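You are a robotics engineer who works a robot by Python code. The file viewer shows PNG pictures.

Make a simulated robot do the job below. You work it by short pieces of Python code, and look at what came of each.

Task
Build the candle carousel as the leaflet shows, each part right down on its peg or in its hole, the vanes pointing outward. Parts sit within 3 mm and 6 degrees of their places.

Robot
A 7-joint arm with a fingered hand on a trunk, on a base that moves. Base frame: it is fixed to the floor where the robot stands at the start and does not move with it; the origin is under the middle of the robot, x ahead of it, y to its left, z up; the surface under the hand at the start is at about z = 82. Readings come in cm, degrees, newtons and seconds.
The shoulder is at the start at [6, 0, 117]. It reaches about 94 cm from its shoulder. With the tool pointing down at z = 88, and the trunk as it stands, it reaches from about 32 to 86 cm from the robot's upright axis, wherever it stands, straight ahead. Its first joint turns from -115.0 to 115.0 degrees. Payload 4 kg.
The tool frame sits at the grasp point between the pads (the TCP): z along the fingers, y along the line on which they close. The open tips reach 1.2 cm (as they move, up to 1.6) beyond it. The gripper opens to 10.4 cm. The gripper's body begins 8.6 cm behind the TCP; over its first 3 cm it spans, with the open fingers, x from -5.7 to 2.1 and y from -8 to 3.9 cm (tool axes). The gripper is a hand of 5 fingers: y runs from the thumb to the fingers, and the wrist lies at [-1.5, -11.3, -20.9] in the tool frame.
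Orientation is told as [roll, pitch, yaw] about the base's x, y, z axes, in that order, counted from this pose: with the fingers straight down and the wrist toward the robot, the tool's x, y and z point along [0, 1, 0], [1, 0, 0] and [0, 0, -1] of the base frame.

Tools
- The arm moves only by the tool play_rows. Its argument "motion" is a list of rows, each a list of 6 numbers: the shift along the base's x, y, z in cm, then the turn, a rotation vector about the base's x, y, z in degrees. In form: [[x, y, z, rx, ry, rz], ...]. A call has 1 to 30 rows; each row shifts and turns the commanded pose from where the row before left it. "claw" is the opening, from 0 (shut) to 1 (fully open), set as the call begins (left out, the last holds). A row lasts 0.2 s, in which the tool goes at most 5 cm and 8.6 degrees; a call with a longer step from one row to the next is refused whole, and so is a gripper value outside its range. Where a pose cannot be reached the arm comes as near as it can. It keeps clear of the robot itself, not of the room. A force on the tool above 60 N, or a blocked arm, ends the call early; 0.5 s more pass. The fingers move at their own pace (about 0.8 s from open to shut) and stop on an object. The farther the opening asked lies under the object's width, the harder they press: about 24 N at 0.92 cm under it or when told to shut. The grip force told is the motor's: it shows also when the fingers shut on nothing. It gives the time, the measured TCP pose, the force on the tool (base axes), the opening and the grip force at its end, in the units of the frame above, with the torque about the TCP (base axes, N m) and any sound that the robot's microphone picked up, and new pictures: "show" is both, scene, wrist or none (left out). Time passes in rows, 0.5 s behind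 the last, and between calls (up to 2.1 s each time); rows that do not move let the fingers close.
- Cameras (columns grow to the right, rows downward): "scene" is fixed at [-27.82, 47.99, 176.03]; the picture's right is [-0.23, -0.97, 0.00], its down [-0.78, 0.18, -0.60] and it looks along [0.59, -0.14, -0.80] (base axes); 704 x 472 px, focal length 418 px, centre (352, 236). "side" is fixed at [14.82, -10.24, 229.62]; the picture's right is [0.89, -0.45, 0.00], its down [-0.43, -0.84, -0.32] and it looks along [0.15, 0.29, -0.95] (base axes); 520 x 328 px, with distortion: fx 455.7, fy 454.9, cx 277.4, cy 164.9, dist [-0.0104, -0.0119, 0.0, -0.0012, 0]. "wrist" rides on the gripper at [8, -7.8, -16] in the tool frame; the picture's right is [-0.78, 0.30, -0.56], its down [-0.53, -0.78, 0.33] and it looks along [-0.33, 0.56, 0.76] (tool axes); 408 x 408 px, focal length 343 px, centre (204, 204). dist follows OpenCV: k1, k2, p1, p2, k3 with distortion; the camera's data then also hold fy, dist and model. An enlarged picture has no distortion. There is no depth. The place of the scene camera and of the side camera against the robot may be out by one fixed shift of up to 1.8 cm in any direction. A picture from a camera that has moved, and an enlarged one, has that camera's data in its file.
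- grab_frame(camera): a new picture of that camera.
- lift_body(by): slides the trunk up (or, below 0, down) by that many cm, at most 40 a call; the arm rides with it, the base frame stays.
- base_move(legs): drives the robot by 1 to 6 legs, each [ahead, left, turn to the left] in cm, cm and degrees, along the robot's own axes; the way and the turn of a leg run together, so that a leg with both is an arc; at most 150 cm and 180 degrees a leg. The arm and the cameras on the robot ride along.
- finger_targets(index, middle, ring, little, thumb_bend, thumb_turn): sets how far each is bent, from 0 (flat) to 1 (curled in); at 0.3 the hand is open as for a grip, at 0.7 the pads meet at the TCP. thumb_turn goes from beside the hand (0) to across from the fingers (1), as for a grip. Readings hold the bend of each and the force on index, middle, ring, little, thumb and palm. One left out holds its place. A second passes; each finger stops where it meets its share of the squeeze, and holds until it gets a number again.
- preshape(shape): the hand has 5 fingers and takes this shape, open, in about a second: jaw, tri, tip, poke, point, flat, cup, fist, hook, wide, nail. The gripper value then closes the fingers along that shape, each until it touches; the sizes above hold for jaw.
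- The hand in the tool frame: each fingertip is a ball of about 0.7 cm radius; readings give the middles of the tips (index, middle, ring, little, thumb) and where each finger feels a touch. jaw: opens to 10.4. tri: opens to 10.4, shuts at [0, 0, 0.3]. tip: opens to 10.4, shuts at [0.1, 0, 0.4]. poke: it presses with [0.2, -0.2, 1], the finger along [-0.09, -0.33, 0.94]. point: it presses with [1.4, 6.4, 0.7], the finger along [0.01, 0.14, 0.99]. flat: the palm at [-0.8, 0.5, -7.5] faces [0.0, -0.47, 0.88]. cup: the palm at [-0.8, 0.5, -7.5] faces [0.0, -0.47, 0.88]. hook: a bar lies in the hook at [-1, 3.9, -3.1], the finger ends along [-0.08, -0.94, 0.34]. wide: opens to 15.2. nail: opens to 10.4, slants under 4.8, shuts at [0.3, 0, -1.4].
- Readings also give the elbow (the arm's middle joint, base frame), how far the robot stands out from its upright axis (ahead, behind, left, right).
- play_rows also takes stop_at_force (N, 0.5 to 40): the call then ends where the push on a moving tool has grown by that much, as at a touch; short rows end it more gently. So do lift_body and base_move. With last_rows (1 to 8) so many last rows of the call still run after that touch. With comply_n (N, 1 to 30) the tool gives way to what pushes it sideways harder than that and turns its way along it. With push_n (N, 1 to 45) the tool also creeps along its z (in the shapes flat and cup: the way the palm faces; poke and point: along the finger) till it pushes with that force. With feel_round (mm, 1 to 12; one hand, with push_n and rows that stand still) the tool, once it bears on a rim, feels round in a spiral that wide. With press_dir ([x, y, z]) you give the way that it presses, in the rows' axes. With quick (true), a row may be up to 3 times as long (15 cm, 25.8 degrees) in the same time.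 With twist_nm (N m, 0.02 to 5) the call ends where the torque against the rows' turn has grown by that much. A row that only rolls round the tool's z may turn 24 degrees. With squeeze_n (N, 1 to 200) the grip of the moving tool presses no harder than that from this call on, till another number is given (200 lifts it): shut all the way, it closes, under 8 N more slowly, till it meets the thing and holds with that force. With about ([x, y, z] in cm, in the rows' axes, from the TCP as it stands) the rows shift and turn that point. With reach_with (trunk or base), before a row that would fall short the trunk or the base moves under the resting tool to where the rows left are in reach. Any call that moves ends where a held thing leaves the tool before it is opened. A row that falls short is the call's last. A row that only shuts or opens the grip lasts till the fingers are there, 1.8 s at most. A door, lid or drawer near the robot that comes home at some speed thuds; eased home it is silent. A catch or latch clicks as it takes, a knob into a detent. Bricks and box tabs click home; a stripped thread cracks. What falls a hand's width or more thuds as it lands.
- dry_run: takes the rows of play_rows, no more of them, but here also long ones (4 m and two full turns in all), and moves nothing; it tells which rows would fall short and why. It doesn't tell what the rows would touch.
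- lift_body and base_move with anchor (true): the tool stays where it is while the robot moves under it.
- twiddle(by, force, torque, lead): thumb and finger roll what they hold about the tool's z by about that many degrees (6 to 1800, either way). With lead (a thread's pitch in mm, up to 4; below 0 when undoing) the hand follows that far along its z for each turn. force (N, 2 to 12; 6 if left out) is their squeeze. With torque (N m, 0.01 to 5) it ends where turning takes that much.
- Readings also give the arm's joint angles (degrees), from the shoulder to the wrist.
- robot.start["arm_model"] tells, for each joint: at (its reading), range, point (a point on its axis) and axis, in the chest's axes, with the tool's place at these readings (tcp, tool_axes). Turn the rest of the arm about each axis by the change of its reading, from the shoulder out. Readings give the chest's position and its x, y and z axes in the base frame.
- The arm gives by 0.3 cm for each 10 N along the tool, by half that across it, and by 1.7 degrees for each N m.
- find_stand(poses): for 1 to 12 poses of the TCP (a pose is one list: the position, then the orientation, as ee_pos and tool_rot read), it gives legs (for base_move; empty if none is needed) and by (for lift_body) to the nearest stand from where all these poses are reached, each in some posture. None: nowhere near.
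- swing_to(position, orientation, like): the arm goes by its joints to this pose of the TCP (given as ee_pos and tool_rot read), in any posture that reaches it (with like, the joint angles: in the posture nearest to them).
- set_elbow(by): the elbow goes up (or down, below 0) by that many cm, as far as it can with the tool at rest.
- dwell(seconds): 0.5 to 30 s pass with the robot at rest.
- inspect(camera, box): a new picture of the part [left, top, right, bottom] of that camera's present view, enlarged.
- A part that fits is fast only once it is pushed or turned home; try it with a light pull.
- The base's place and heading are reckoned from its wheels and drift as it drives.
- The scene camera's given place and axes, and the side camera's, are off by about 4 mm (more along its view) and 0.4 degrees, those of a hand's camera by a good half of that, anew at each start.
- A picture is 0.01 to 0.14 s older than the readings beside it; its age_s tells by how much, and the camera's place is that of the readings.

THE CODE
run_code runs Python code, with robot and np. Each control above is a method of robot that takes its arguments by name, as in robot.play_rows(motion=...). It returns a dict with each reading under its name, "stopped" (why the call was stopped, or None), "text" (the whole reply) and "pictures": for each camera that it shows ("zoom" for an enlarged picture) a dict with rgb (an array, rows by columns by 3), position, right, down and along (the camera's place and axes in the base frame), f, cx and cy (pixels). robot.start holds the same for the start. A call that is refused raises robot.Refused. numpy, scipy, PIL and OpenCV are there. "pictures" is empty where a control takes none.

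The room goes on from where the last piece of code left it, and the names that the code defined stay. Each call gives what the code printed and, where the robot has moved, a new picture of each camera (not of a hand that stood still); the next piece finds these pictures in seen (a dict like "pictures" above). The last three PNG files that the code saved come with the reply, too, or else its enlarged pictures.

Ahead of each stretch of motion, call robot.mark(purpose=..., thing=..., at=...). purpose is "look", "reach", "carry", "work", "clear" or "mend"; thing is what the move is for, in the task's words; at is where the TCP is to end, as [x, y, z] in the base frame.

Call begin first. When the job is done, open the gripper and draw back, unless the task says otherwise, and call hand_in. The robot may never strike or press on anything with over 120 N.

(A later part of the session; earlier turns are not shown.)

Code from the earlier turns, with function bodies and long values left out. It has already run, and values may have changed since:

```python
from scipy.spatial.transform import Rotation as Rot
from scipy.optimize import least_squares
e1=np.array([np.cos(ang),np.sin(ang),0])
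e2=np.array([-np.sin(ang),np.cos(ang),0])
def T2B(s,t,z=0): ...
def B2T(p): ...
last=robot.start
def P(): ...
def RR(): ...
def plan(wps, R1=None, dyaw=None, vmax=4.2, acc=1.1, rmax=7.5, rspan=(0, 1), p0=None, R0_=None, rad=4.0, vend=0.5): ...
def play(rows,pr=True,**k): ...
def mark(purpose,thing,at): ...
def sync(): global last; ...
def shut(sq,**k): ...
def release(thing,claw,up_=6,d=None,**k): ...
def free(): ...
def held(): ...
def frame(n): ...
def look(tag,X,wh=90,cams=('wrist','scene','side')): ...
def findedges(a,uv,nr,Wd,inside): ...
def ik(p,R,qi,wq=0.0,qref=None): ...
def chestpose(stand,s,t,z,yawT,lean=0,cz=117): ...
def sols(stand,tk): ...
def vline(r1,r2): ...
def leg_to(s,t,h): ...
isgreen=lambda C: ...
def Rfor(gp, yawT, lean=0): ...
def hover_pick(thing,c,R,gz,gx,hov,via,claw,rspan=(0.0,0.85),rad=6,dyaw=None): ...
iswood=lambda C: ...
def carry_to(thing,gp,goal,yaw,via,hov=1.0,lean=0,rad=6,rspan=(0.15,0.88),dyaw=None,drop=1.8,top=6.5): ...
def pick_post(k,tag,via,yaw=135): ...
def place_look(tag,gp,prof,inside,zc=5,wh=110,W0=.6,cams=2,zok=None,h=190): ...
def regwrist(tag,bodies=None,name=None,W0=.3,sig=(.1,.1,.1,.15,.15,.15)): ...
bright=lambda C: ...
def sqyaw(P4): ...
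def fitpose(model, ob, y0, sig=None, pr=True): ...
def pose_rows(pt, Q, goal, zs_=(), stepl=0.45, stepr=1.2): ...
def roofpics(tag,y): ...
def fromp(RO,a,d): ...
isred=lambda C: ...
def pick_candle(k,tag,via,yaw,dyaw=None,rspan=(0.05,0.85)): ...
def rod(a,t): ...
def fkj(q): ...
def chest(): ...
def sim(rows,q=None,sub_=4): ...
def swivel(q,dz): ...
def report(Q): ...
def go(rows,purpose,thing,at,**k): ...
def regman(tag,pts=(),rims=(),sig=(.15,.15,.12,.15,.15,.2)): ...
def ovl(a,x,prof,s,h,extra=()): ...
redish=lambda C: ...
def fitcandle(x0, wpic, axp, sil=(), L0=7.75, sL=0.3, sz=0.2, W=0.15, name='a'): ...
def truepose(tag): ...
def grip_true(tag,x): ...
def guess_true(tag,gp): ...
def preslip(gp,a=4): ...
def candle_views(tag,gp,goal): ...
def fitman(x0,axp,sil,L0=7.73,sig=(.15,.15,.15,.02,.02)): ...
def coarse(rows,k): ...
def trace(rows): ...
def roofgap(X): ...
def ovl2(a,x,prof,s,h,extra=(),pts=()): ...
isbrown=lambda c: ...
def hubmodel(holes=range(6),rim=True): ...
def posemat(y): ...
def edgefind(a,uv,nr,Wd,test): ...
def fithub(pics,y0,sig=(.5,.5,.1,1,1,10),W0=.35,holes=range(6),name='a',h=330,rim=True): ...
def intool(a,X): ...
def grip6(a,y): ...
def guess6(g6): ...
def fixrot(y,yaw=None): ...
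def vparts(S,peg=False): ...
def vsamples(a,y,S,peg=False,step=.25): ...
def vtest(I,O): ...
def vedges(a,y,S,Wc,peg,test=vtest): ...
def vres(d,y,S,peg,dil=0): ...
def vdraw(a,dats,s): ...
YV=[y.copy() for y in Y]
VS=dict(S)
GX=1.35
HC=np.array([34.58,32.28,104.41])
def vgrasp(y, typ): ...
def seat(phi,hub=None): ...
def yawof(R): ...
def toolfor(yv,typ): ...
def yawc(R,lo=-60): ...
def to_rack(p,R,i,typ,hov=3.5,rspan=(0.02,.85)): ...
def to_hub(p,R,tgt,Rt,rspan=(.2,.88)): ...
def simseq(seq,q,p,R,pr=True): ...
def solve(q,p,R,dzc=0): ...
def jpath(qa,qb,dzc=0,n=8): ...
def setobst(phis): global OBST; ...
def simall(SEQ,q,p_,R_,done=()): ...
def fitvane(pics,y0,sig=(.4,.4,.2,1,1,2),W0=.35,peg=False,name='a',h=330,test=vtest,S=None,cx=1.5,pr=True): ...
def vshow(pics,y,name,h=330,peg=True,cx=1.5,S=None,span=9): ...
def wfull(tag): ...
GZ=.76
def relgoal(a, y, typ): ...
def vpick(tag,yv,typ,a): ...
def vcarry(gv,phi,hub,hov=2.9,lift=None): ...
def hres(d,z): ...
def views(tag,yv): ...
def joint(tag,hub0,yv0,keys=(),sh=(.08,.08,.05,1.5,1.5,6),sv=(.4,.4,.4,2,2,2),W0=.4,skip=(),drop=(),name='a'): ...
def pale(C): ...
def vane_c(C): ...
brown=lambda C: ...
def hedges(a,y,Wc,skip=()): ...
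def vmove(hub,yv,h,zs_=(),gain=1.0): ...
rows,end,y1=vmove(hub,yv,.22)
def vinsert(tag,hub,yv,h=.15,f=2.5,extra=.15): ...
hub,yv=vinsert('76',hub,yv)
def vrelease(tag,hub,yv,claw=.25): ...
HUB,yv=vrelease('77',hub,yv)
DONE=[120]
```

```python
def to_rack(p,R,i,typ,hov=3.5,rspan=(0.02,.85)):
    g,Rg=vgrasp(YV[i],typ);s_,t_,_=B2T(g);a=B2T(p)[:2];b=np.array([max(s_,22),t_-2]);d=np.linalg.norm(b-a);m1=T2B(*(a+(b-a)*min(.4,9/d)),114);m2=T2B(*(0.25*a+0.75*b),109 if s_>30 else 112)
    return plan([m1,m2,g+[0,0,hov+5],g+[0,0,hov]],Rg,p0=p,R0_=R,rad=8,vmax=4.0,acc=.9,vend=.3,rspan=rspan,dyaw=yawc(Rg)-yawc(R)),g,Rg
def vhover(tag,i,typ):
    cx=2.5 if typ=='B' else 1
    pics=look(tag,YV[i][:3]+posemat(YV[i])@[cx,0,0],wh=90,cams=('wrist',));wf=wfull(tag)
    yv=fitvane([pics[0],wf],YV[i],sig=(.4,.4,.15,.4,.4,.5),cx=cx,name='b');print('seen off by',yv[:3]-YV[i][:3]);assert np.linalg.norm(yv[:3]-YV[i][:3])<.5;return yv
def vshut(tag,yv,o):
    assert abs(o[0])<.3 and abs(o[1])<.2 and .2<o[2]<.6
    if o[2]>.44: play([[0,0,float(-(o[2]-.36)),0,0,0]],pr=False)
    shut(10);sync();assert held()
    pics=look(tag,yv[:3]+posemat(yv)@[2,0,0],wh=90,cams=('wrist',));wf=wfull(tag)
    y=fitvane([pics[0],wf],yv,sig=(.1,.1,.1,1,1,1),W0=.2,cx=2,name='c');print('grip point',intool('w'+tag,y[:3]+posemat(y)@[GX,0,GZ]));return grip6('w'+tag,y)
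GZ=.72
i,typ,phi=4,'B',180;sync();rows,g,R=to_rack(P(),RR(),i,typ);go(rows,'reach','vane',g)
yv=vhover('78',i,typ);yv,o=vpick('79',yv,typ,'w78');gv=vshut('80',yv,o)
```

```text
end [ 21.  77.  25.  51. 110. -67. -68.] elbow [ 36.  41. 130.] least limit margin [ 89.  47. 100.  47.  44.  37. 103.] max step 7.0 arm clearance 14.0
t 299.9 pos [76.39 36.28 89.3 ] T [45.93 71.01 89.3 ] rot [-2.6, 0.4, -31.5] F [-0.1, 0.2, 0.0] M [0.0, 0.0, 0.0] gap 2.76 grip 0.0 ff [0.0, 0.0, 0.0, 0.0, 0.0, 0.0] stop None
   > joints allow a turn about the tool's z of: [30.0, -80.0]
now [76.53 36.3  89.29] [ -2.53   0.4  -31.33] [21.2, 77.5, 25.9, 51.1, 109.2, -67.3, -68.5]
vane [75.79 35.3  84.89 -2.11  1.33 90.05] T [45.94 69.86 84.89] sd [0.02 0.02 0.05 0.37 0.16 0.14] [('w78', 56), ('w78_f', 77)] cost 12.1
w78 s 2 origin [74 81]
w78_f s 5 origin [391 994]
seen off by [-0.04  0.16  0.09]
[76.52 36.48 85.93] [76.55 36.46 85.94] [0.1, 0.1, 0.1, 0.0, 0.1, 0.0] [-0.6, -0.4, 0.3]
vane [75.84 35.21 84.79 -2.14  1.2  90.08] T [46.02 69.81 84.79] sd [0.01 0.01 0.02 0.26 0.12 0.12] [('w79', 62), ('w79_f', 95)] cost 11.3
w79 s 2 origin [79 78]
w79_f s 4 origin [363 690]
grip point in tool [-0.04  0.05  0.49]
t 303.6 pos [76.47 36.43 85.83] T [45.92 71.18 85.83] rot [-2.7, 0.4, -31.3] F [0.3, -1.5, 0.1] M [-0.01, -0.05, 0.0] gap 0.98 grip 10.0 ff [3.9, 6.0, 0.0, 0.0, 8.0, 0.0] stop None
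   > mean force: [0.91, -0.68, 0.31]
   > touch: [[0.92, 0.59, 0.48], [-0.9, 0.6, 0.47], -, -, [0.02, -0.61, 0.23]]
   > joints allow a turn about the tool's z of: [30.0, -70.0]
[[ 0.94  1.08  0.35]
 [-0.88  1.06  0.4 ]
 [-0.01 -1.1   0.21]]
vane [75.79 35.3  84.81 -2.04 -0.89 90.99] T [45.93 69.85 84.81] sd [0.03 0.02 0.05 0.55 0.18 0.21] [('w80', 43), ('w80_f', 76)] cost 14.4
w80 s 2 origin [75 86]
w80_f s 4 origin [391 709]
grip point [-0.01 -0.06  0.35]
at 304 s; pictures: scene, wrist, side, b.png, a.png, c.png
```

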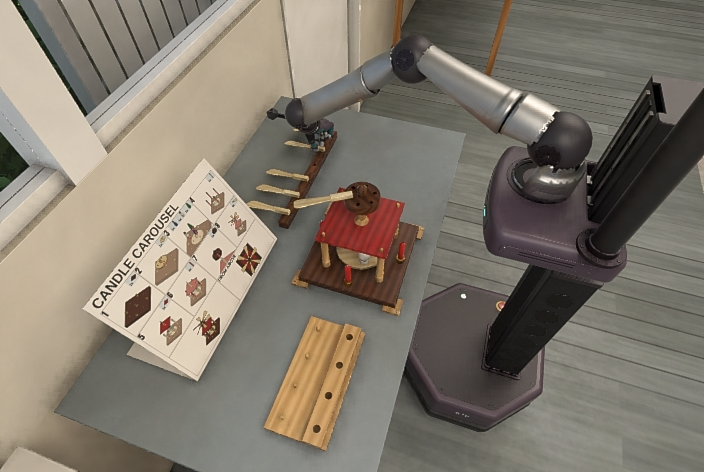

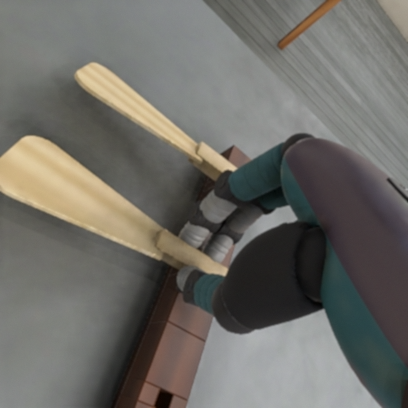

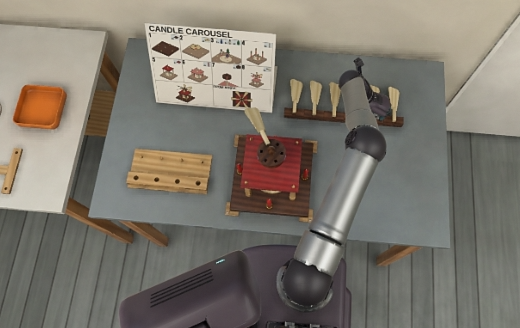

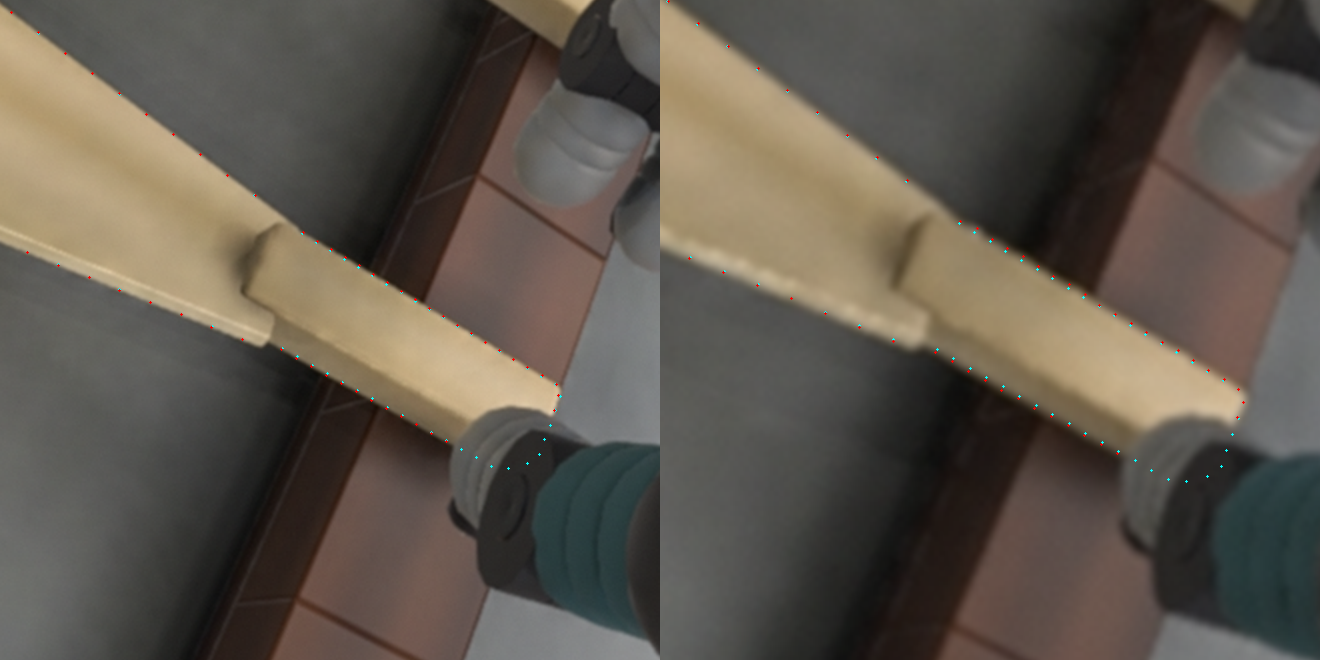

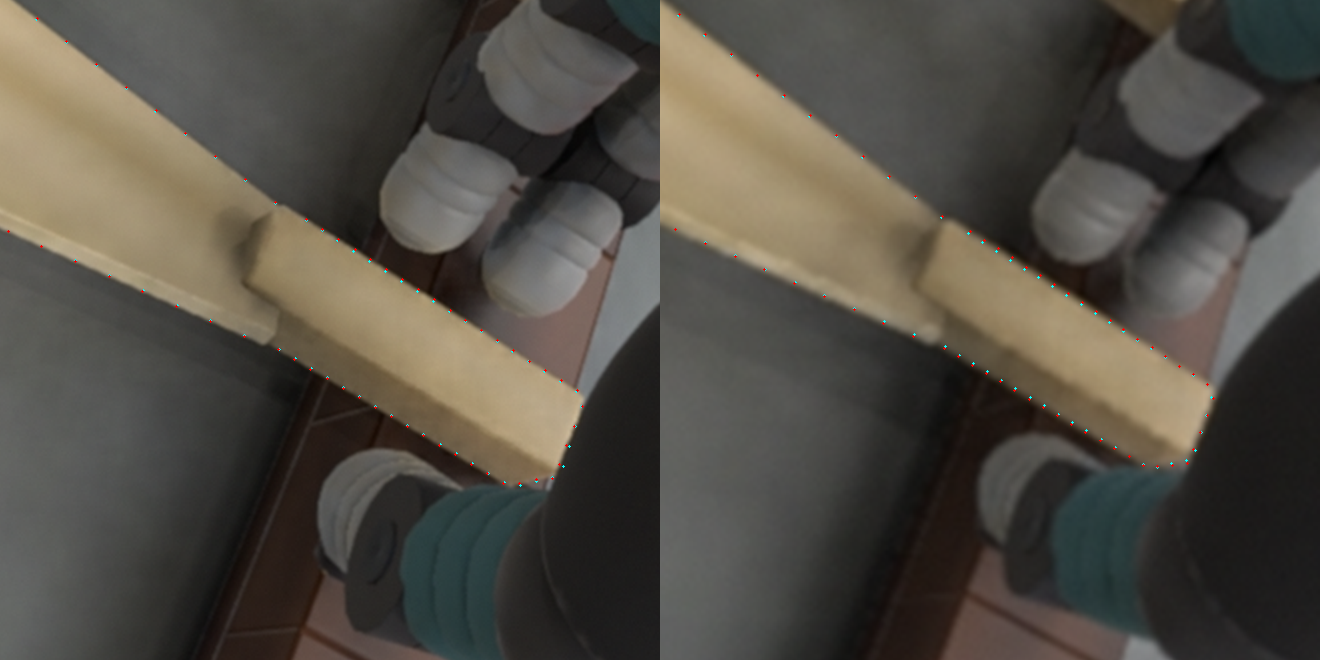

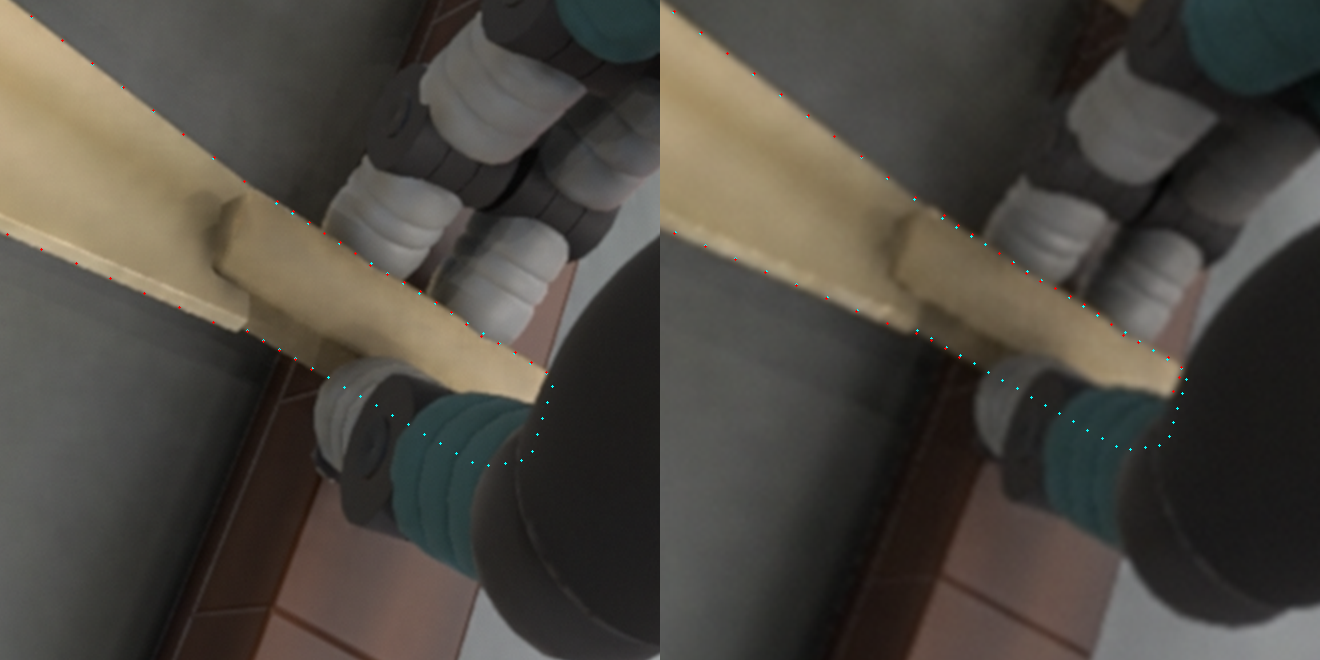

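```python
def skipfor(hub,phis): return [int(round((p-hub[5])/60))%6 for p in phis]
def hubnow(tag,hub):
    look(tag,HC+[0,0,2],cams=('scene','side'));z=hub.copy();sk=skipfor(hub,DONE)
    for Wc in(.35,.2,.1,.07):
        DH=[d for d in(hedges(c+tag,z,Wc,sk) for c in('sc_','si_')) if len(d[1])>5]
        sol=least_squares(lambda y:np.concatenate([hres(d,y) for d in DH]+[(y-hub)/[.1,.1,.1,2,2,8]]),z);z=sol.x
    print('hub now',z,[(d[0],len(d[1])) for d in DH],'cost %.1f'%sol.cost);return z
HUB=hubnow('80h',HUB)
rows,tgt=vcarry(gv,phi,HUB,hov=2.8);go(rows,'carry','vane',tgt-[0,0,2.8]);print(tgt)
y0=guess6(gv);views('81',y0);hub,yv,_=joint('81',HUB,y0,W0=.45,skip=skipfor(HUB,DONE),sv=(.4,.4,.4,3,3,3))
vshow(['sc_81t','si_81t','w81_f'],yv,'b',h=300,cx=5,span=16)
```

```text
hub now [ 34.57  32.25 104.41   0.08  -0.06 119.4 ] [('sc_80h', 84), ('si_80h', 87)] cost 4.9
rows 24 vane to obstacles 3.3
end [ 26.  17.  62. 126. 109. -36. -90.] elbow [ 29.  18. 156.] least limit margin [67. 28. 77. 26. 38. 43. 57.] max step 8.0 arm clearance 12.8
t 309.6 pos [ 30.75  34.59 110.58] T [  7.99  45.59 110.58] rot [-1.0, 2.0, 57.0] F [0.8, -0.7, -0.2] M [0.0, 0.03, 0.01] gap 0.91 grip 10.1 ff [3.5, 5.6, 0.1, 0.0, 9.1, 0.0] stop None
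   > touch: [[0.84, 0.57, 0.41], [-0.94, 0.49, 0.38], -, -, [-0.01, -0.63, 0.2]]
   > joints allow a turn about the tool's z of: [320.0, -60.0]
now [ 30.69  34.8  110.62] [-0.93  2.   57.09] [25.4, 17.0, 61.8, 126.1, 108.5, -35.8, -89.8]
[ 30.91  34.64 110.48]
hub [ 34.58  32.25 104.4   -0.05  -0.03 119.41] 
vane [ 31.73  33.64 109.55  -2.24  -2.74 175.73] sd [0.01 0.01 0.03 0.15 0.16 0.08] 
wrist [-0.05 -0.17 -0.12 -0.09 -0.09 -0.01] {} [('w81', 34), ('sc_81', 55), ('si_81', 37)] [('w81', 34), ('w81_f', 76), ('sc_81', 55), ('si_81', 15), ('sc_81t', 77), ('si_81t', 22)] cost 34.9
peg tip from hole (out, left, up) [0.04 0.36 1.23] turn [ 0.3   3.47 -3.68]
sc_81t s 1 origin [ 77 -91]
si_81t s 2 origin [318  55]
w81_f s 2 origin [-25 167]
at 310 s; pictures: scene, wrist, side, a.png, b.png
```

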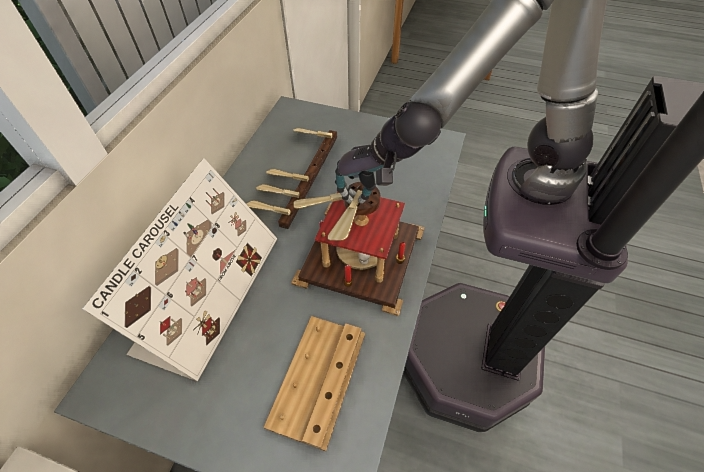

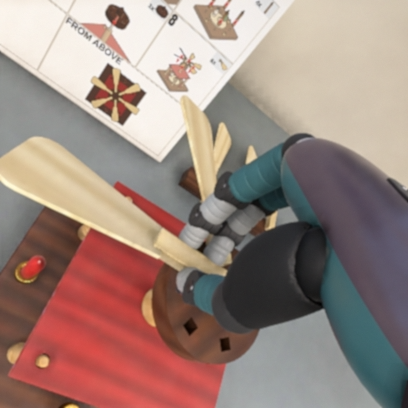

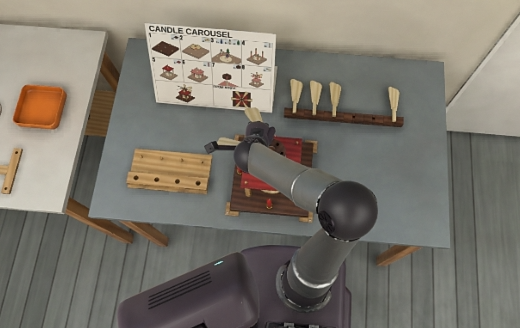

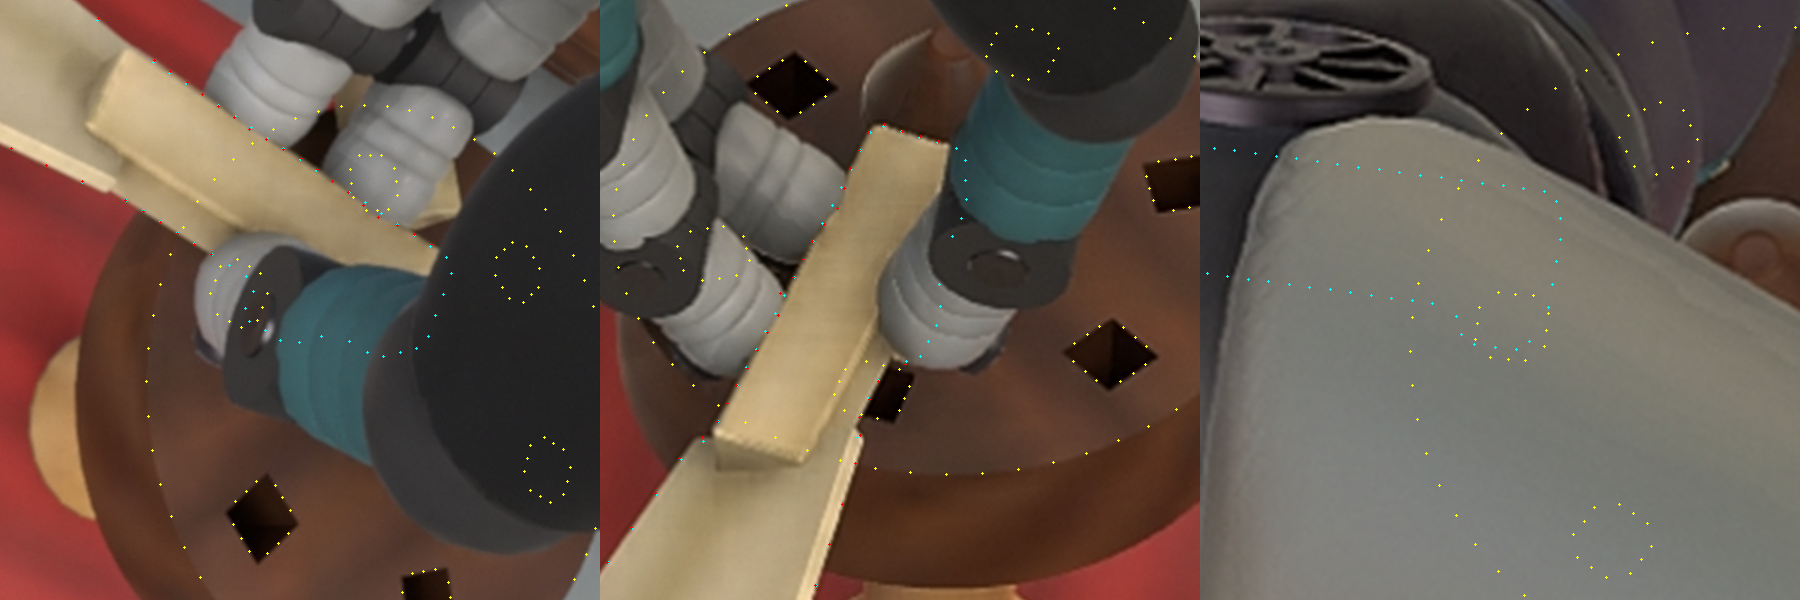

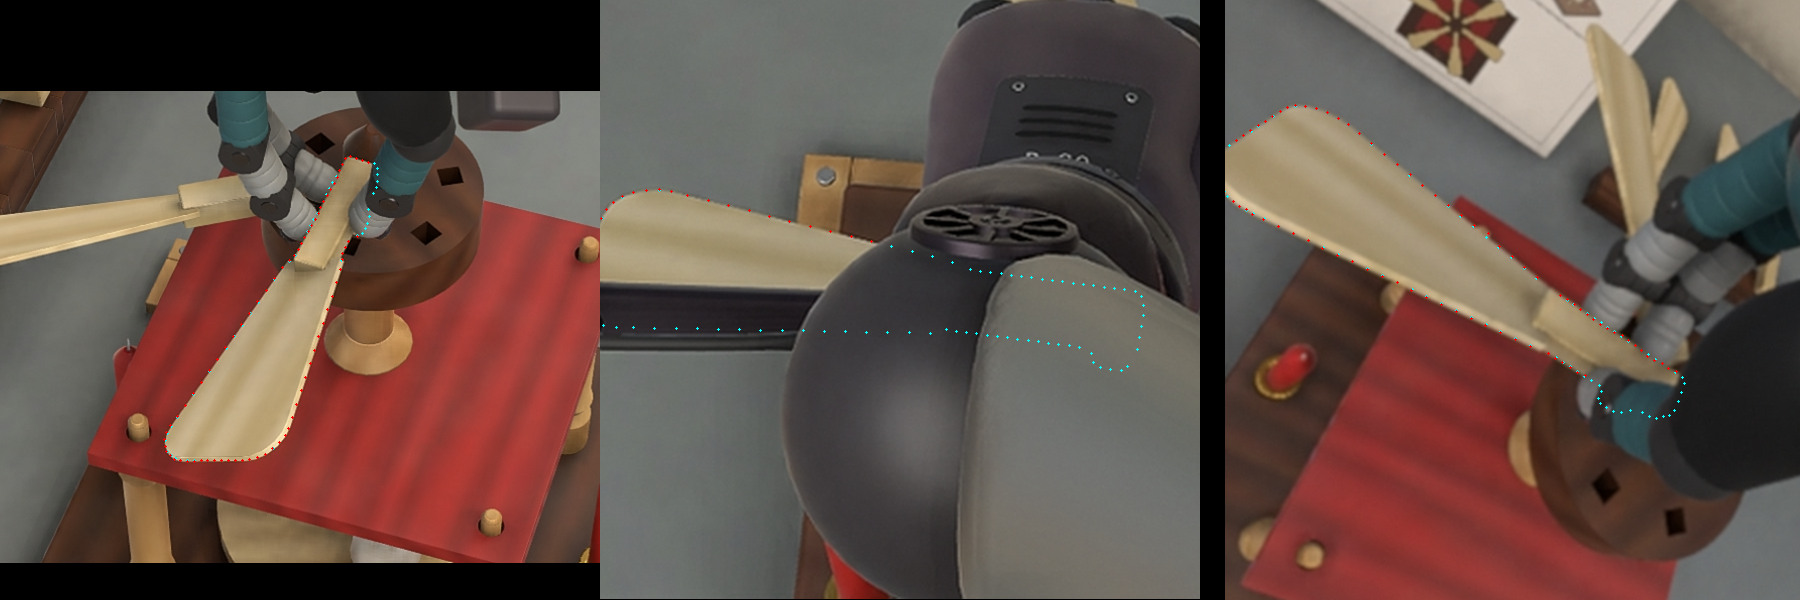

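```python
def vnear(tag,hub,yv,h=.22,drop=()):
    rows,end,y1=vmove(hub,yv,h);mark('carry','vane',end-[0,0,1.7+h]);play(rows,stop_at_force=2.5)
    views(tag,y1);return joint(tag,hub,y1,W0=.3,skip=skipfor(hub,DONE),drop=drop)[:2]
hub,yv=vnear('82',hub,yv)
vshow(['sc_82t','si_82t','w82_f'],yv,'b',h=300,cx=5,span=16)
```

```text
t 311.0 pos [ 31.    34.59 109.73] T [  8.2   45.72 109.73] rot [2.5, 1.8, 60.7] F [0.0, -0.7, 0.0] M [-0.02, -0.01, 0.0] gap 0.91 grip 10.1 ff [3.6, 5.6, 0.0, 0.0, 9.0, 0.0] stop None
   > touch: [[0.97, 0.65, 0.39], [-0.89, 0.47, 0.29], -, -, [-0.02, -0.67, 0.14]]
   > joints allow a turn about the tool's z of: [320.0, -50.0]
hub [ 34.56  32.25 104.42  -0.07   0.02 119.37] 
vane [ 32.08  33.77 108.61  -0.33   0.   179.31] sd [0.01 0.01 0.02 0.14 0.15 0.07] 
wrist [-0.07 -0.09 -0.15 -0.21 -0.09 -0.03] {} [('w82', 40), ('sc_82', 54), ('si_82', 23)] [('w82', 32), ('w82_f', 76), ('sc_82', 59), ('si_82', 17), ('sc_82t', 78), ('si_82t', 25)] cost 33.7
peg tip from hole (out, left, up) [-0.1   0.05  0.27] turn [ 0.21  0.15 -0.06]
sc_82t s 1 origin [ 74 -95]
si_82t s 2 origin [315  54]
w82_f s 2 origin [-24 167]
at 311 s; pictures: scene, wrist, side, a.png, b.png
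```

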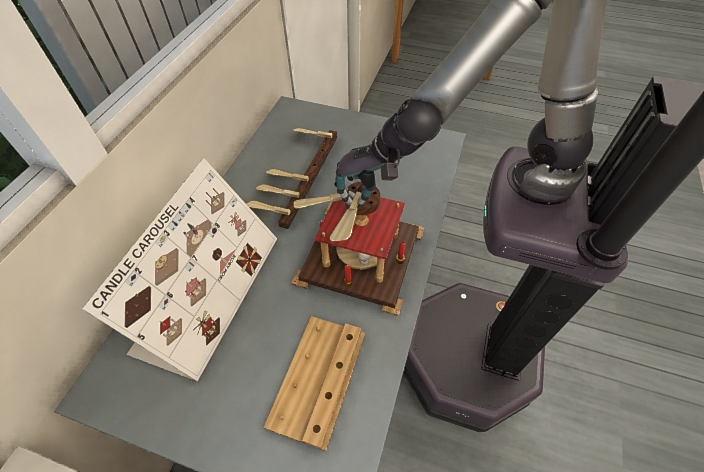

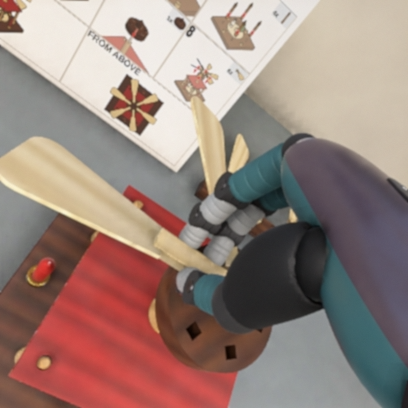

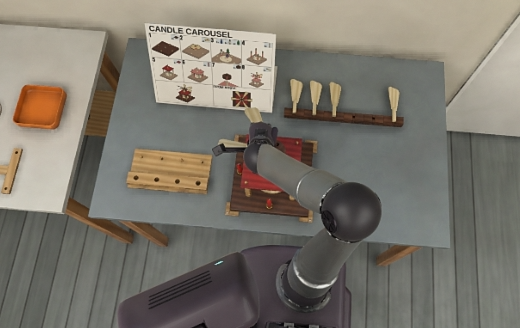

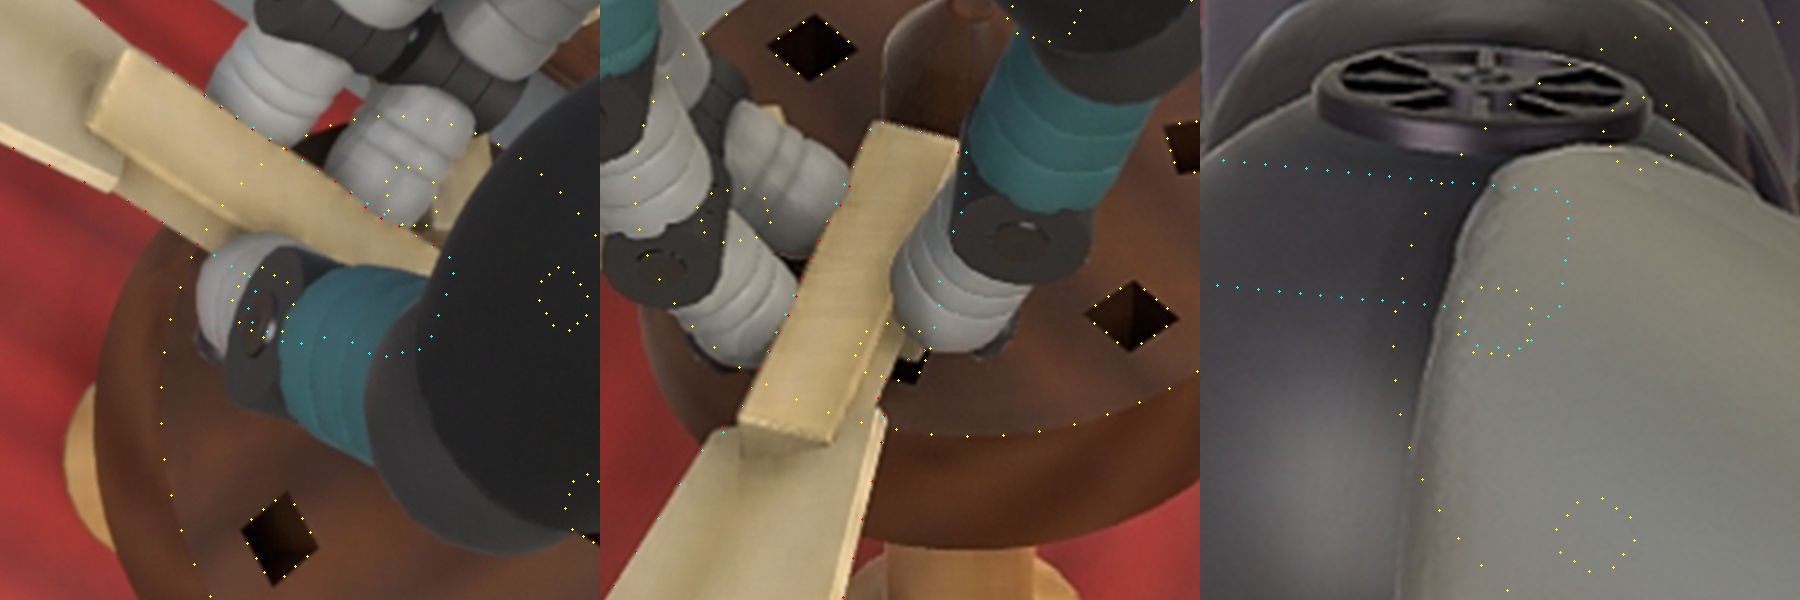

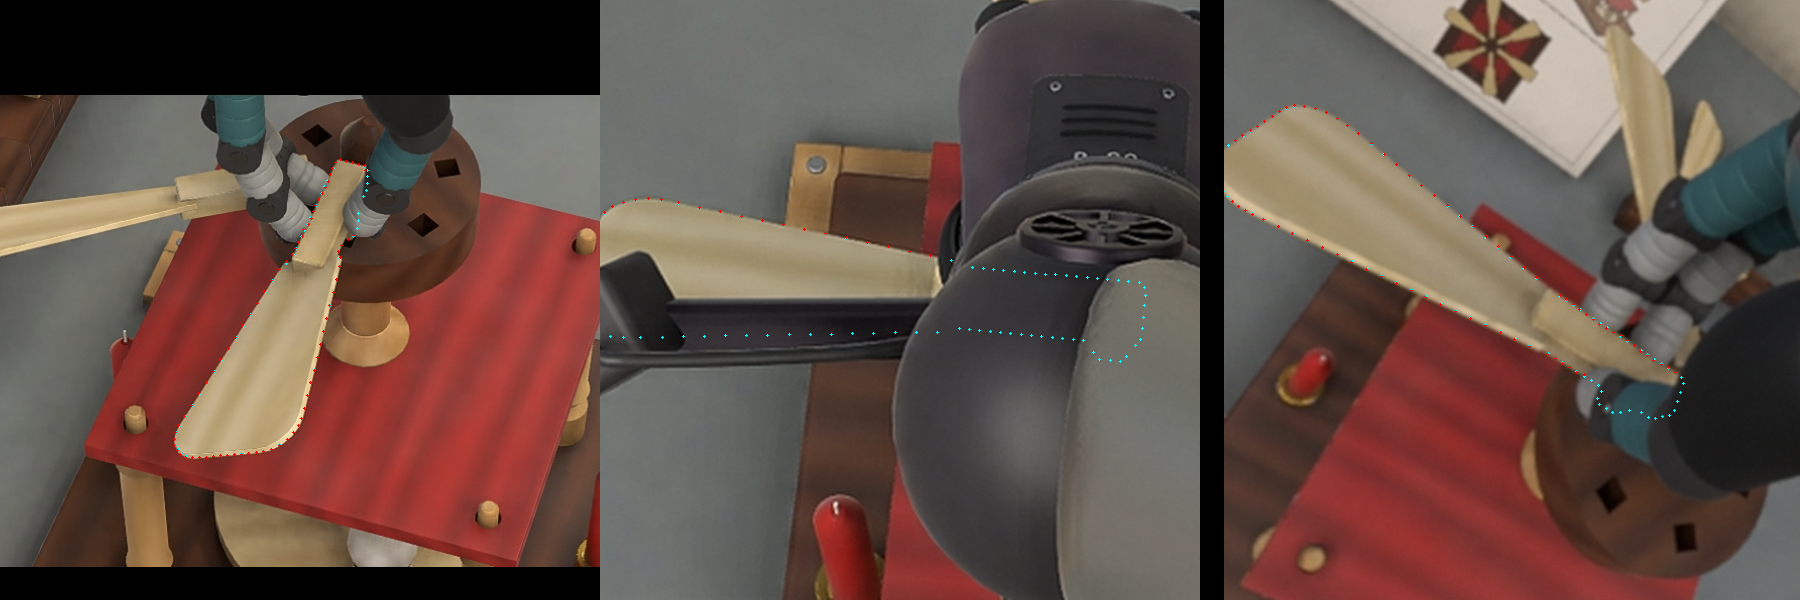

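```python
hub,yv,_=joint('82',hub,yv,W0=.15,skip=skipfor(hub,DONE),drop=('si_82',),name=None)
def vinsert(tag,hub,yv,h=.15,f=2.5,extra=.12):
    zs_=[.1,.1,.12,.18]+[(h+VS['pl']+extra-.5)/7]*7
    rows,end,y1=vmove(hub,yv,h,zs_,gain=.7);p0=P();mark('carry','vane',end+[0,0,extra]);play(rows,stop_at_force=f);sync()
    y1[:3]+=P()-end;print('tool went down %.2f'%(p0[2]-P()[2]));y1[:2]=seat(yv[5],hub)[:2]
    views(tag,y1);return joint(tag,hub,y1,W0=.3,sh=(.1,.1,.08,2,2,6),skip=skipfor(hub,DONE),drop=('si_'+tag,))[:2]
hub,yv=vinsert('83',hub,yv)
```

```text
hub [ 34.58  32.25 104.4    0.01  -0.08 119.43] 
vane [ 32.08  33.77 108.61  -0.23  -0.08 179.3 ] sd [0.01 0.01 0.02 0.15 0.15 0.08] 
wrist [-0.05 -0.12 -0.14 -0.14 -0.07 -0.  ] {} [('w82', 40), ('sc_82', 54)] [('w82', 32), ('w82_f', 76), ('sc_82', 59), ('sc_82t', 78), ('si_82t', 25)] cost 28.7
peg tip from hole (out, left, up) [-0.08  0.05  0.29] turn [ 0.2   0.13 -0.13]
t 314.5 pos [ 31.05  34.85 107.77] T [  8.1   45.97 107.77] rot [2.4, 1.8, 60.7] F [-0.3, -0.5, 1.2] M [0.02, -0.04, 0.01] gap 0.79 grip 9.3 ff [3.1, 6.0, 0.1, 0.0, 9.2, 0.1] stop stopped in row 13: the force on the tool changed by as much as was asked; the commanded pose now lies on the row's line, as far along as the tool got
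   > touch: [[0.89, 0.57, 0.33], [-0.86, 0.56, 0.36], -, -, [0.01, -0.75, 0.32]]
   > joints allow a turn about the tool's z of: [320.0, -20.0]
   > stopped in row 13: the force on the tool changed by as much as was asked; the commanded pose now lies on the row's line, as far along as the tool got
tool went down 2.03
hub [ 34.66  32.22 104.46  -1.43  -0.95 119.78] 
vane [ 32.07  33.86 106.65  -1.38  -0.84 179.98] sd [0.01 0.01 0.03 0.15 0.16 0.08] 
wrist [ 0.01 -0.12 -0.08 -0.17 -0.01 -0.08] {} [('w83', 36), ('sc_83', 35)] [('w83', 34), ('w83_f', 75), ('sc_83', 57), ('sc_83t', 77), ('si_83t', 24)] cost 31.8
peg tip from hole (out, left, up) [-0.    0.   -1.64] turn [ 0.02 -0.12  0.2 ]
at 314 s; pictures: scene, wrist, side, a.png
```

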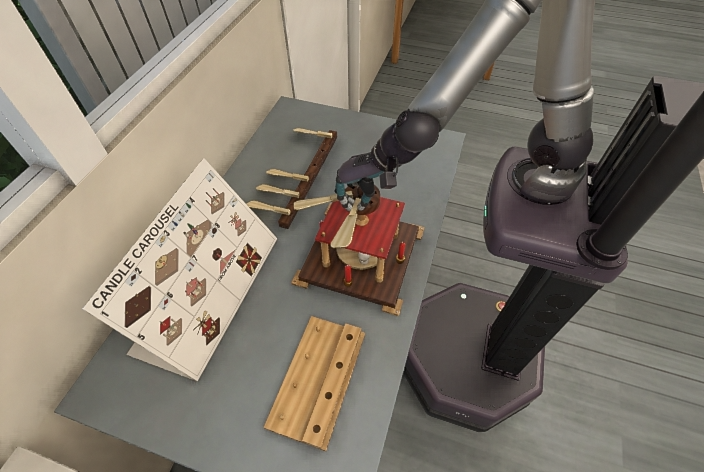

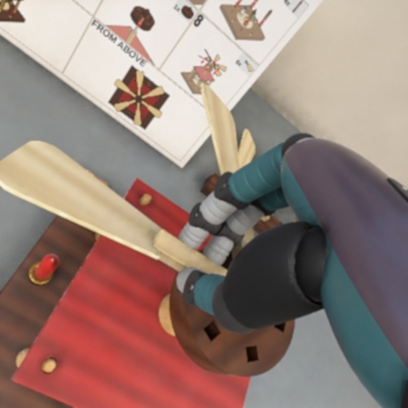

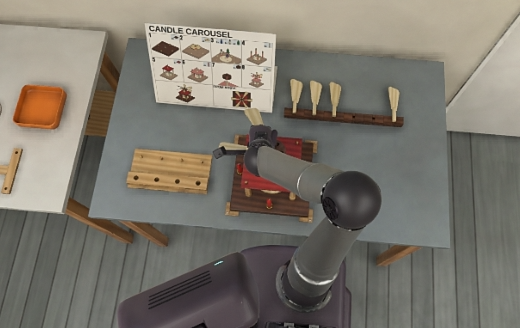

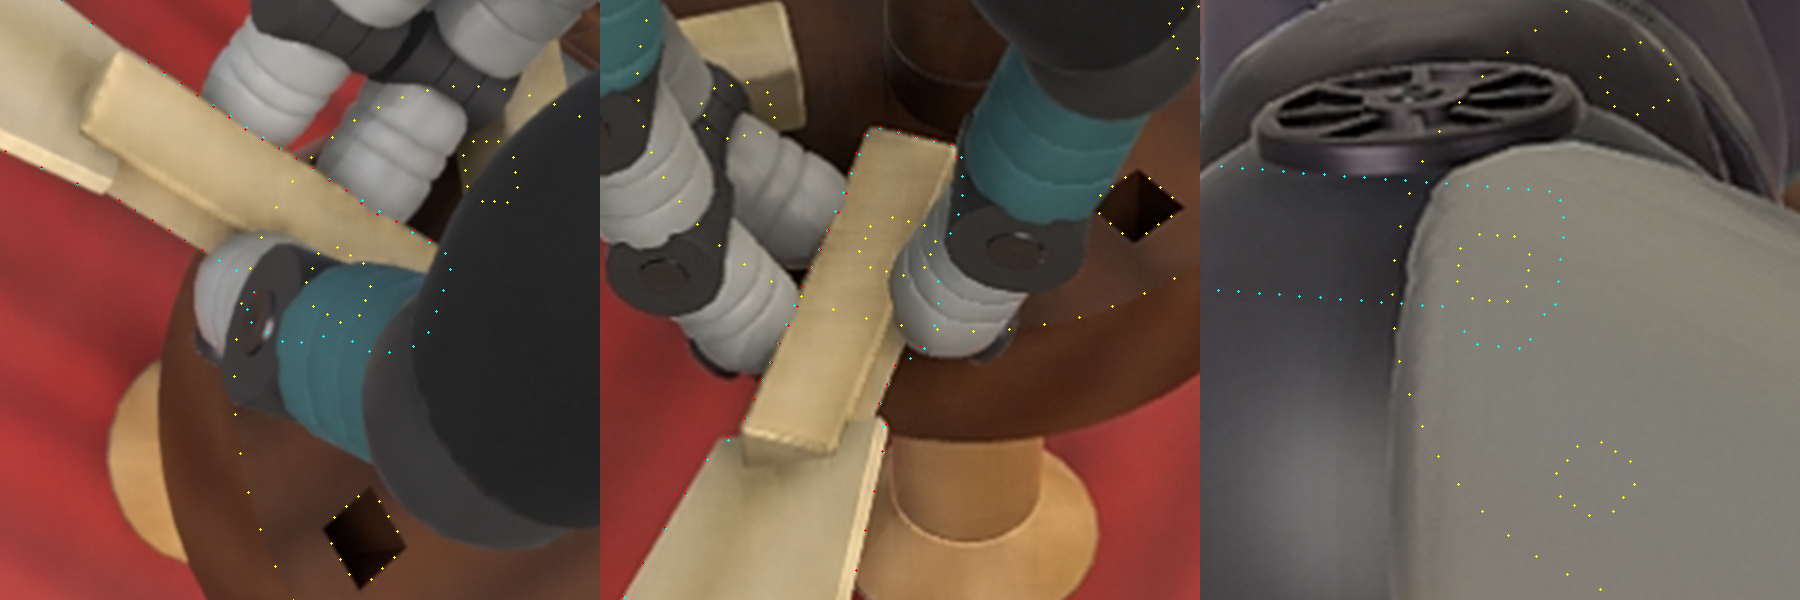

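```python
def vrelease(tag,hub,yv,claw=.25):
    release('vane',claw,4.2);assert free(),last['text']
    ys=seat(yv[5],hub);ys[2]+=.05;views(tag,ys);DONE.append(round(yv[5]/60)*60%360);setobst(DONE)
    h,y,_=joint(tag,hub,ys,W0=.3,sh=(.1,.1,.08,2,2,8),sv=(.3,.3,.2,3,3,8),name=None,skip=skipfor(hub,DONE),drop=('si_'+tag,))
    vshow(['w'+tag+'_f','sc_'+tag+'t','si_'+tag+'t'],y,'a',h=300,cx=4,span=18,peg=False);return h,y
HUB,yv=vrelease('84',hub,yv);sync();qa=np.array(last['joint angles']);print(qa,DONE)
g,Rg=vgrasp(YV[0],'A');tp=g+[0,0,15]+2*e1-2*e2
for seed in([3,58,-11,58,46,79,-113],[18,59,20,58,20,72,-102],[25,65,45,58,-10,70,-95]):
    qb,e=solve(seed,tp,Rg);print(qb.round());jpath(qa,qb,n=6);simall([(0,'A',0),(5,'B',240),(1,'A',60),(2,'A',300)],qb,tp,Rg,DONE)
```

```text
t 316.8 pos [ 31.01  34.73 111.93] T [  8.13  45.84 111.93] rot [2.4, 1.7, 60.7] F [-0.2, -1.0, 1.0] M [0.0, 0.0, -0.02] gap 2.66 grip 0.0 ff [0.0, 0.0, 0.0, 0.0, 0.0, 0.0] stop None
   > joints allow a turn about the tool's z of: [320.0, -50.0]
hub [ 34.66  32.22 104.42  -1.83  -0.88 119.31] 
vane [ 32.02  33.95 106.71  -3.48  -3.07 179.36] sd [0.02 0.01 0.03 0.15 0.18 0.08] 
wrist [-0.13 -0.18 -0.14 -0.15 -0.13  0.02] {} [('w84', 33), ('sc_84', 55)] [('w84', 41), ('w84_f', 78), ('sc_84', 61), ('sc_84t', 84), ('si_84t', 23)] cost 24.4
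peg tip from hole (out, left, up) [ 0.01 -0.   -1.53] turn [0.23 2.73 0.02]
w84_f s 2 origin [-47 214]
sc_84t s 1 origin [  79 -111]
si_84t s 2 origin [346  50]
[ 34.2  13.5  66.1 126.7 115.3 -27.8 -99.8] [120, 180]
[   2.   65.  -10.   51.   47.   78. -113.]
   [  8.  46. 112.] yaw 93 z axis [-0.04 -0.03 -1.  ] elbow [ 29.  16. 156.]
   [  5.  57. 116.] yaw 101 z axis [-0.25  0.13 -0.96] elbow [ 30.  21. 155.]
   [  5.  66. 119.] yaw 111 z axis [-0.36  0.24 -0.9 ] elbow [ 31.  25. 152.]
   [  8.  71. 117.] yaw 125 z axis [-0.39  0.28 -0.88] elbow [ 31.  30. 149.]
   [ 11.  74. 113.] yaw 144 z axis [-0.35  0.24 -0.9 ] elbow [ 30.  34. 146.]
   [ 15.  72. 106.] yaw 162 z axis [-0.23  0.12 -0.97] elbow [ 28.  38. 142.]
   [ 20.  69. 101.] yaw 180 z axis [ 0.   -0.04 -1.  ] elbow [ 25.  41. 137.]
v1A end [   2.   86.   -9.   35.   48.   72. -113.] elbow [ 25.  44. 125.] least limit margin [109.  69. 136.  33. 116.  26.  59.] max step 5.0 arm clearance 12.7
   ->0 end [-79.   7. -69. 133.  -9.   8.  21.] elbow [ 20.  10. 157.] least limit margin [  8.  22.  54.  19. 107.  41.  59.] max step 30.0 arm clearance 12.7
v6B end [ -1.  94. -61.  39.  30.  54.  74.] elbow [ 23.  44. 120.] least limit margin [ 33.  24.  78.  19. 134.  60.  98.] max step 9.0 arm clearance 3.0
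   ->240 end [  7.   7.  14. 129.  56.  34. -98.] elbow [ 25.  13. 157.] least limit margin [ 91.  22.  84.  23. 108.  59.  74.] max step 12.0 arm clearance 3.0
v2A end [  13.   88.    6.   30.   31.   75. -113.] elbow [ 32.  43. 123.] least limit margin [ 98.  25. 133.  23. 108.  40.  59.] max step 9.0 arm clearance 7.3
   ->60 end [ 10.  17.   9. 115.  50.  40. -99.] elbow [ 26.  19. 156.] least limit margin [ 98.  33. 138.  28. 114.  39.  59.] max step 10.0 arm clearance 7.3
v3A end [  18.   94.    4.   17.   30.   84. -114.] elbow [ 34.  42. 120.] least limit margin [ 93.  35. 138.  15. 114.  31.  57.] max step 10.0 arm clearance 7.1
   ->300 end [-102.   50.  -89.  123.   18.   48.   67.] elbow [ -2.   3. 145.] least limit margin [  8.  36.  54.  15. 117.  31.  58.] max step 18.0 arm clearance 7.1
[  15.   66.   20.   51.   20.   71. -102.]
   [  8.  46. 112.] yaw 93 z axis [-0.04 -0.03 -1.  ] elbow [ 29.  16. 156.]
   [  3.  56. 118.] yaw 105 z axis [-0.25  0.15 -0.96] elbow [ 31.  20. 155.]
   [  2.  64. 121.] yaw 117 z axis [-0.37  0.26 -0.89] elbow [ 33.  25. 152.]
   [  3.  69. 121.] yaw 134 z axis [-0.42  0.29 -0.86] elbow [ 33.  29. 149.]
   [  7.  72. 116.] yaw 152 z axis [-0.38  0.24 -0.89] elbow [ 34.  33. 145.]
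   [ 12.  72. 109.] yaw 167 z axis [-0.25  0.12 -0.96] elbow [ 33.  37. 141.]
   [ 20.  69. 101.] yaw 180 z axis [ 0.   -0.04 -1.  ] elbow [ 32.  40. 136.]
v1A end [  11.   87.   19.   35.   19.   67. -106.] elbow [ 31.  43. 124.] least limit margin [ 96.  68. 127.  33. 144.  32.  66.] max step 5.0 arm clearance 14.2
   ->0 end [-35.   3. -23. 133. -40.  10.  50.] elbow [ 23.  10. 157.] least limit margin [ 77.  18. 124.  19. 124.  47.  66.] max step 32.0 arm clearance 13.9
v6B end [  4.  88. -37.  39.   0.  52.  84.] elbow [ 26.  44. 123.] least limit margin [ 77.  21. 109.  19. 124.  63.  88.] max step 9.0 arm clearance 6.3
   ->240 end [ 52.  14.  64. 129.  38.  26. -83.] elbow [ 31.  14. 156.] least limit margin [ 53.  26.  81.  23. 123.  62.  87.] max step 13.0 arm clearance 6.3
v2A end [  20.   91.   36.   30.   -1.   73. -105.] elbow [ 36.  42. 122.] least limit margin [ 60.  32.  83.  23. 126.  42.  67.] max step 9.0 arm clearance 7.9
   ->60 end [ 45.  25.  51. 115.  24.  31. -79.] elbow [ 35.  19. 154.] least limit margin [ 66.  40.  95.  28. 139.  42.  67.] max step 10.0 arm clearance 7.9
v3A end [  22.   96.   35.   17.   -2.   82. -109.] elbow [ 37.  41. 119.] least limit margin [ 67.  43.  96.  15. 140.  33.  63.] max step 10.0 arm clearance 8.2
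   ->300 end [-72.  15. -41. 123. -35.  53. 116.] elbow [ 16.  12. 156.] least limit margin [ 39.  29. 103.  15. 127.  33.  56.] max step 20.0 arm clearance 8.2
[ 25.  72.  45.  51.  -6.  70. -91.]
   [  8.  46. 112.] yaw 93 z axis [-0.04 -0.03 -1.  ] elbow [ 29.  16. 156.]
   [  2.  56. 119.] yaw 108 z axis [-0.26  0.17 -0.95] elbow [ 32.  21. 154.]
   [ -1.  63. 123.] yaw 124 z axis [-0.42  0.26 -0.87] elbow [ 34.  25. 152.]
   [ -1.  67. 124.] yaw 142 z axis [-0.48  0.27 -0.83] elbow [ 36.  30. 148.]
   [  3.  70. 119.] yaw 160 z axis [-0.44  0.22 -0.87] elbow [ 37.  33. 144.]
   [ 10.  71. 111.] yaw 172 z axis [-0.28  0.12 -0.95] elbow [ 38.  37. 139.]
   [ 20.  69. 101.] yaw 180 z axis [ 0.   -0.04 -1.  ] elbow [ 38.  39. 133.]
v1A end [ 17.  91.  43.  35.  -8.  66. -98.] elbow [ 34.  42. 122.] least limit margin [ 87.  64. 100.  33. 156.  34.  74.] max step 4.0 arm clearance 14.2
   ->0 end [ -7.   3.   6. 133. -46.  11.  56.] elbow [ 24.  11. 157.] least limit margin [ 78.  18. 103.  19. 118.  47.  74.] max step 26.0 arm clearance 13.9
v6B end [ 10.  85. -17.  39. -25.  54.  93.] elbow [ 30.  43. 125.] least limit margin [102.  21. 129.  19. 118.  61.  79.] max step 9.0 arm clearance 8.6
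   ->240 end [ 64.  28.  82. 129.  -3.  21. -47.] elbow [ 39.  16. 153.] least limit margin [ 36.  37.  58.  23. 130.  59.  79.] max step 12.0 arm clearance 8.6
v2A end [ 24.  95.  57.  30. -24.  74. -99.] elbow [ 38.  41. 119.] least limit margin [ 48.  46.  65.  23. 140.  41.  73.] max step 9.0 arm clearance 7.8
   ->60 end [ 58.  37.  71. 115.  -9.  29. -51.] elbow [ 42.  20. 150.] least limit margin [ 52.  53.  73.  28. 140.  40.  73.] max step 10.0 arm clearance 7.8
v3A end [  24.   98.   58.   17.  -25.   83. -106.] elbow [ 38.  41. 117.] least limit margin [ 54.  55.  76.  15. 139.  32.  66.] max step 10.0 arm clearance 8.3
   ->300 end [-32.  11.   4. 123. -45.  60. 124.] elbow [ 21.  15. 157.] least limit margin [ 61.  26.  88.  15. 115.  32.  48.] max step 19.0 arm clearance 8.3
at 317 s; pictures: scene, wrist, side, a.png
```

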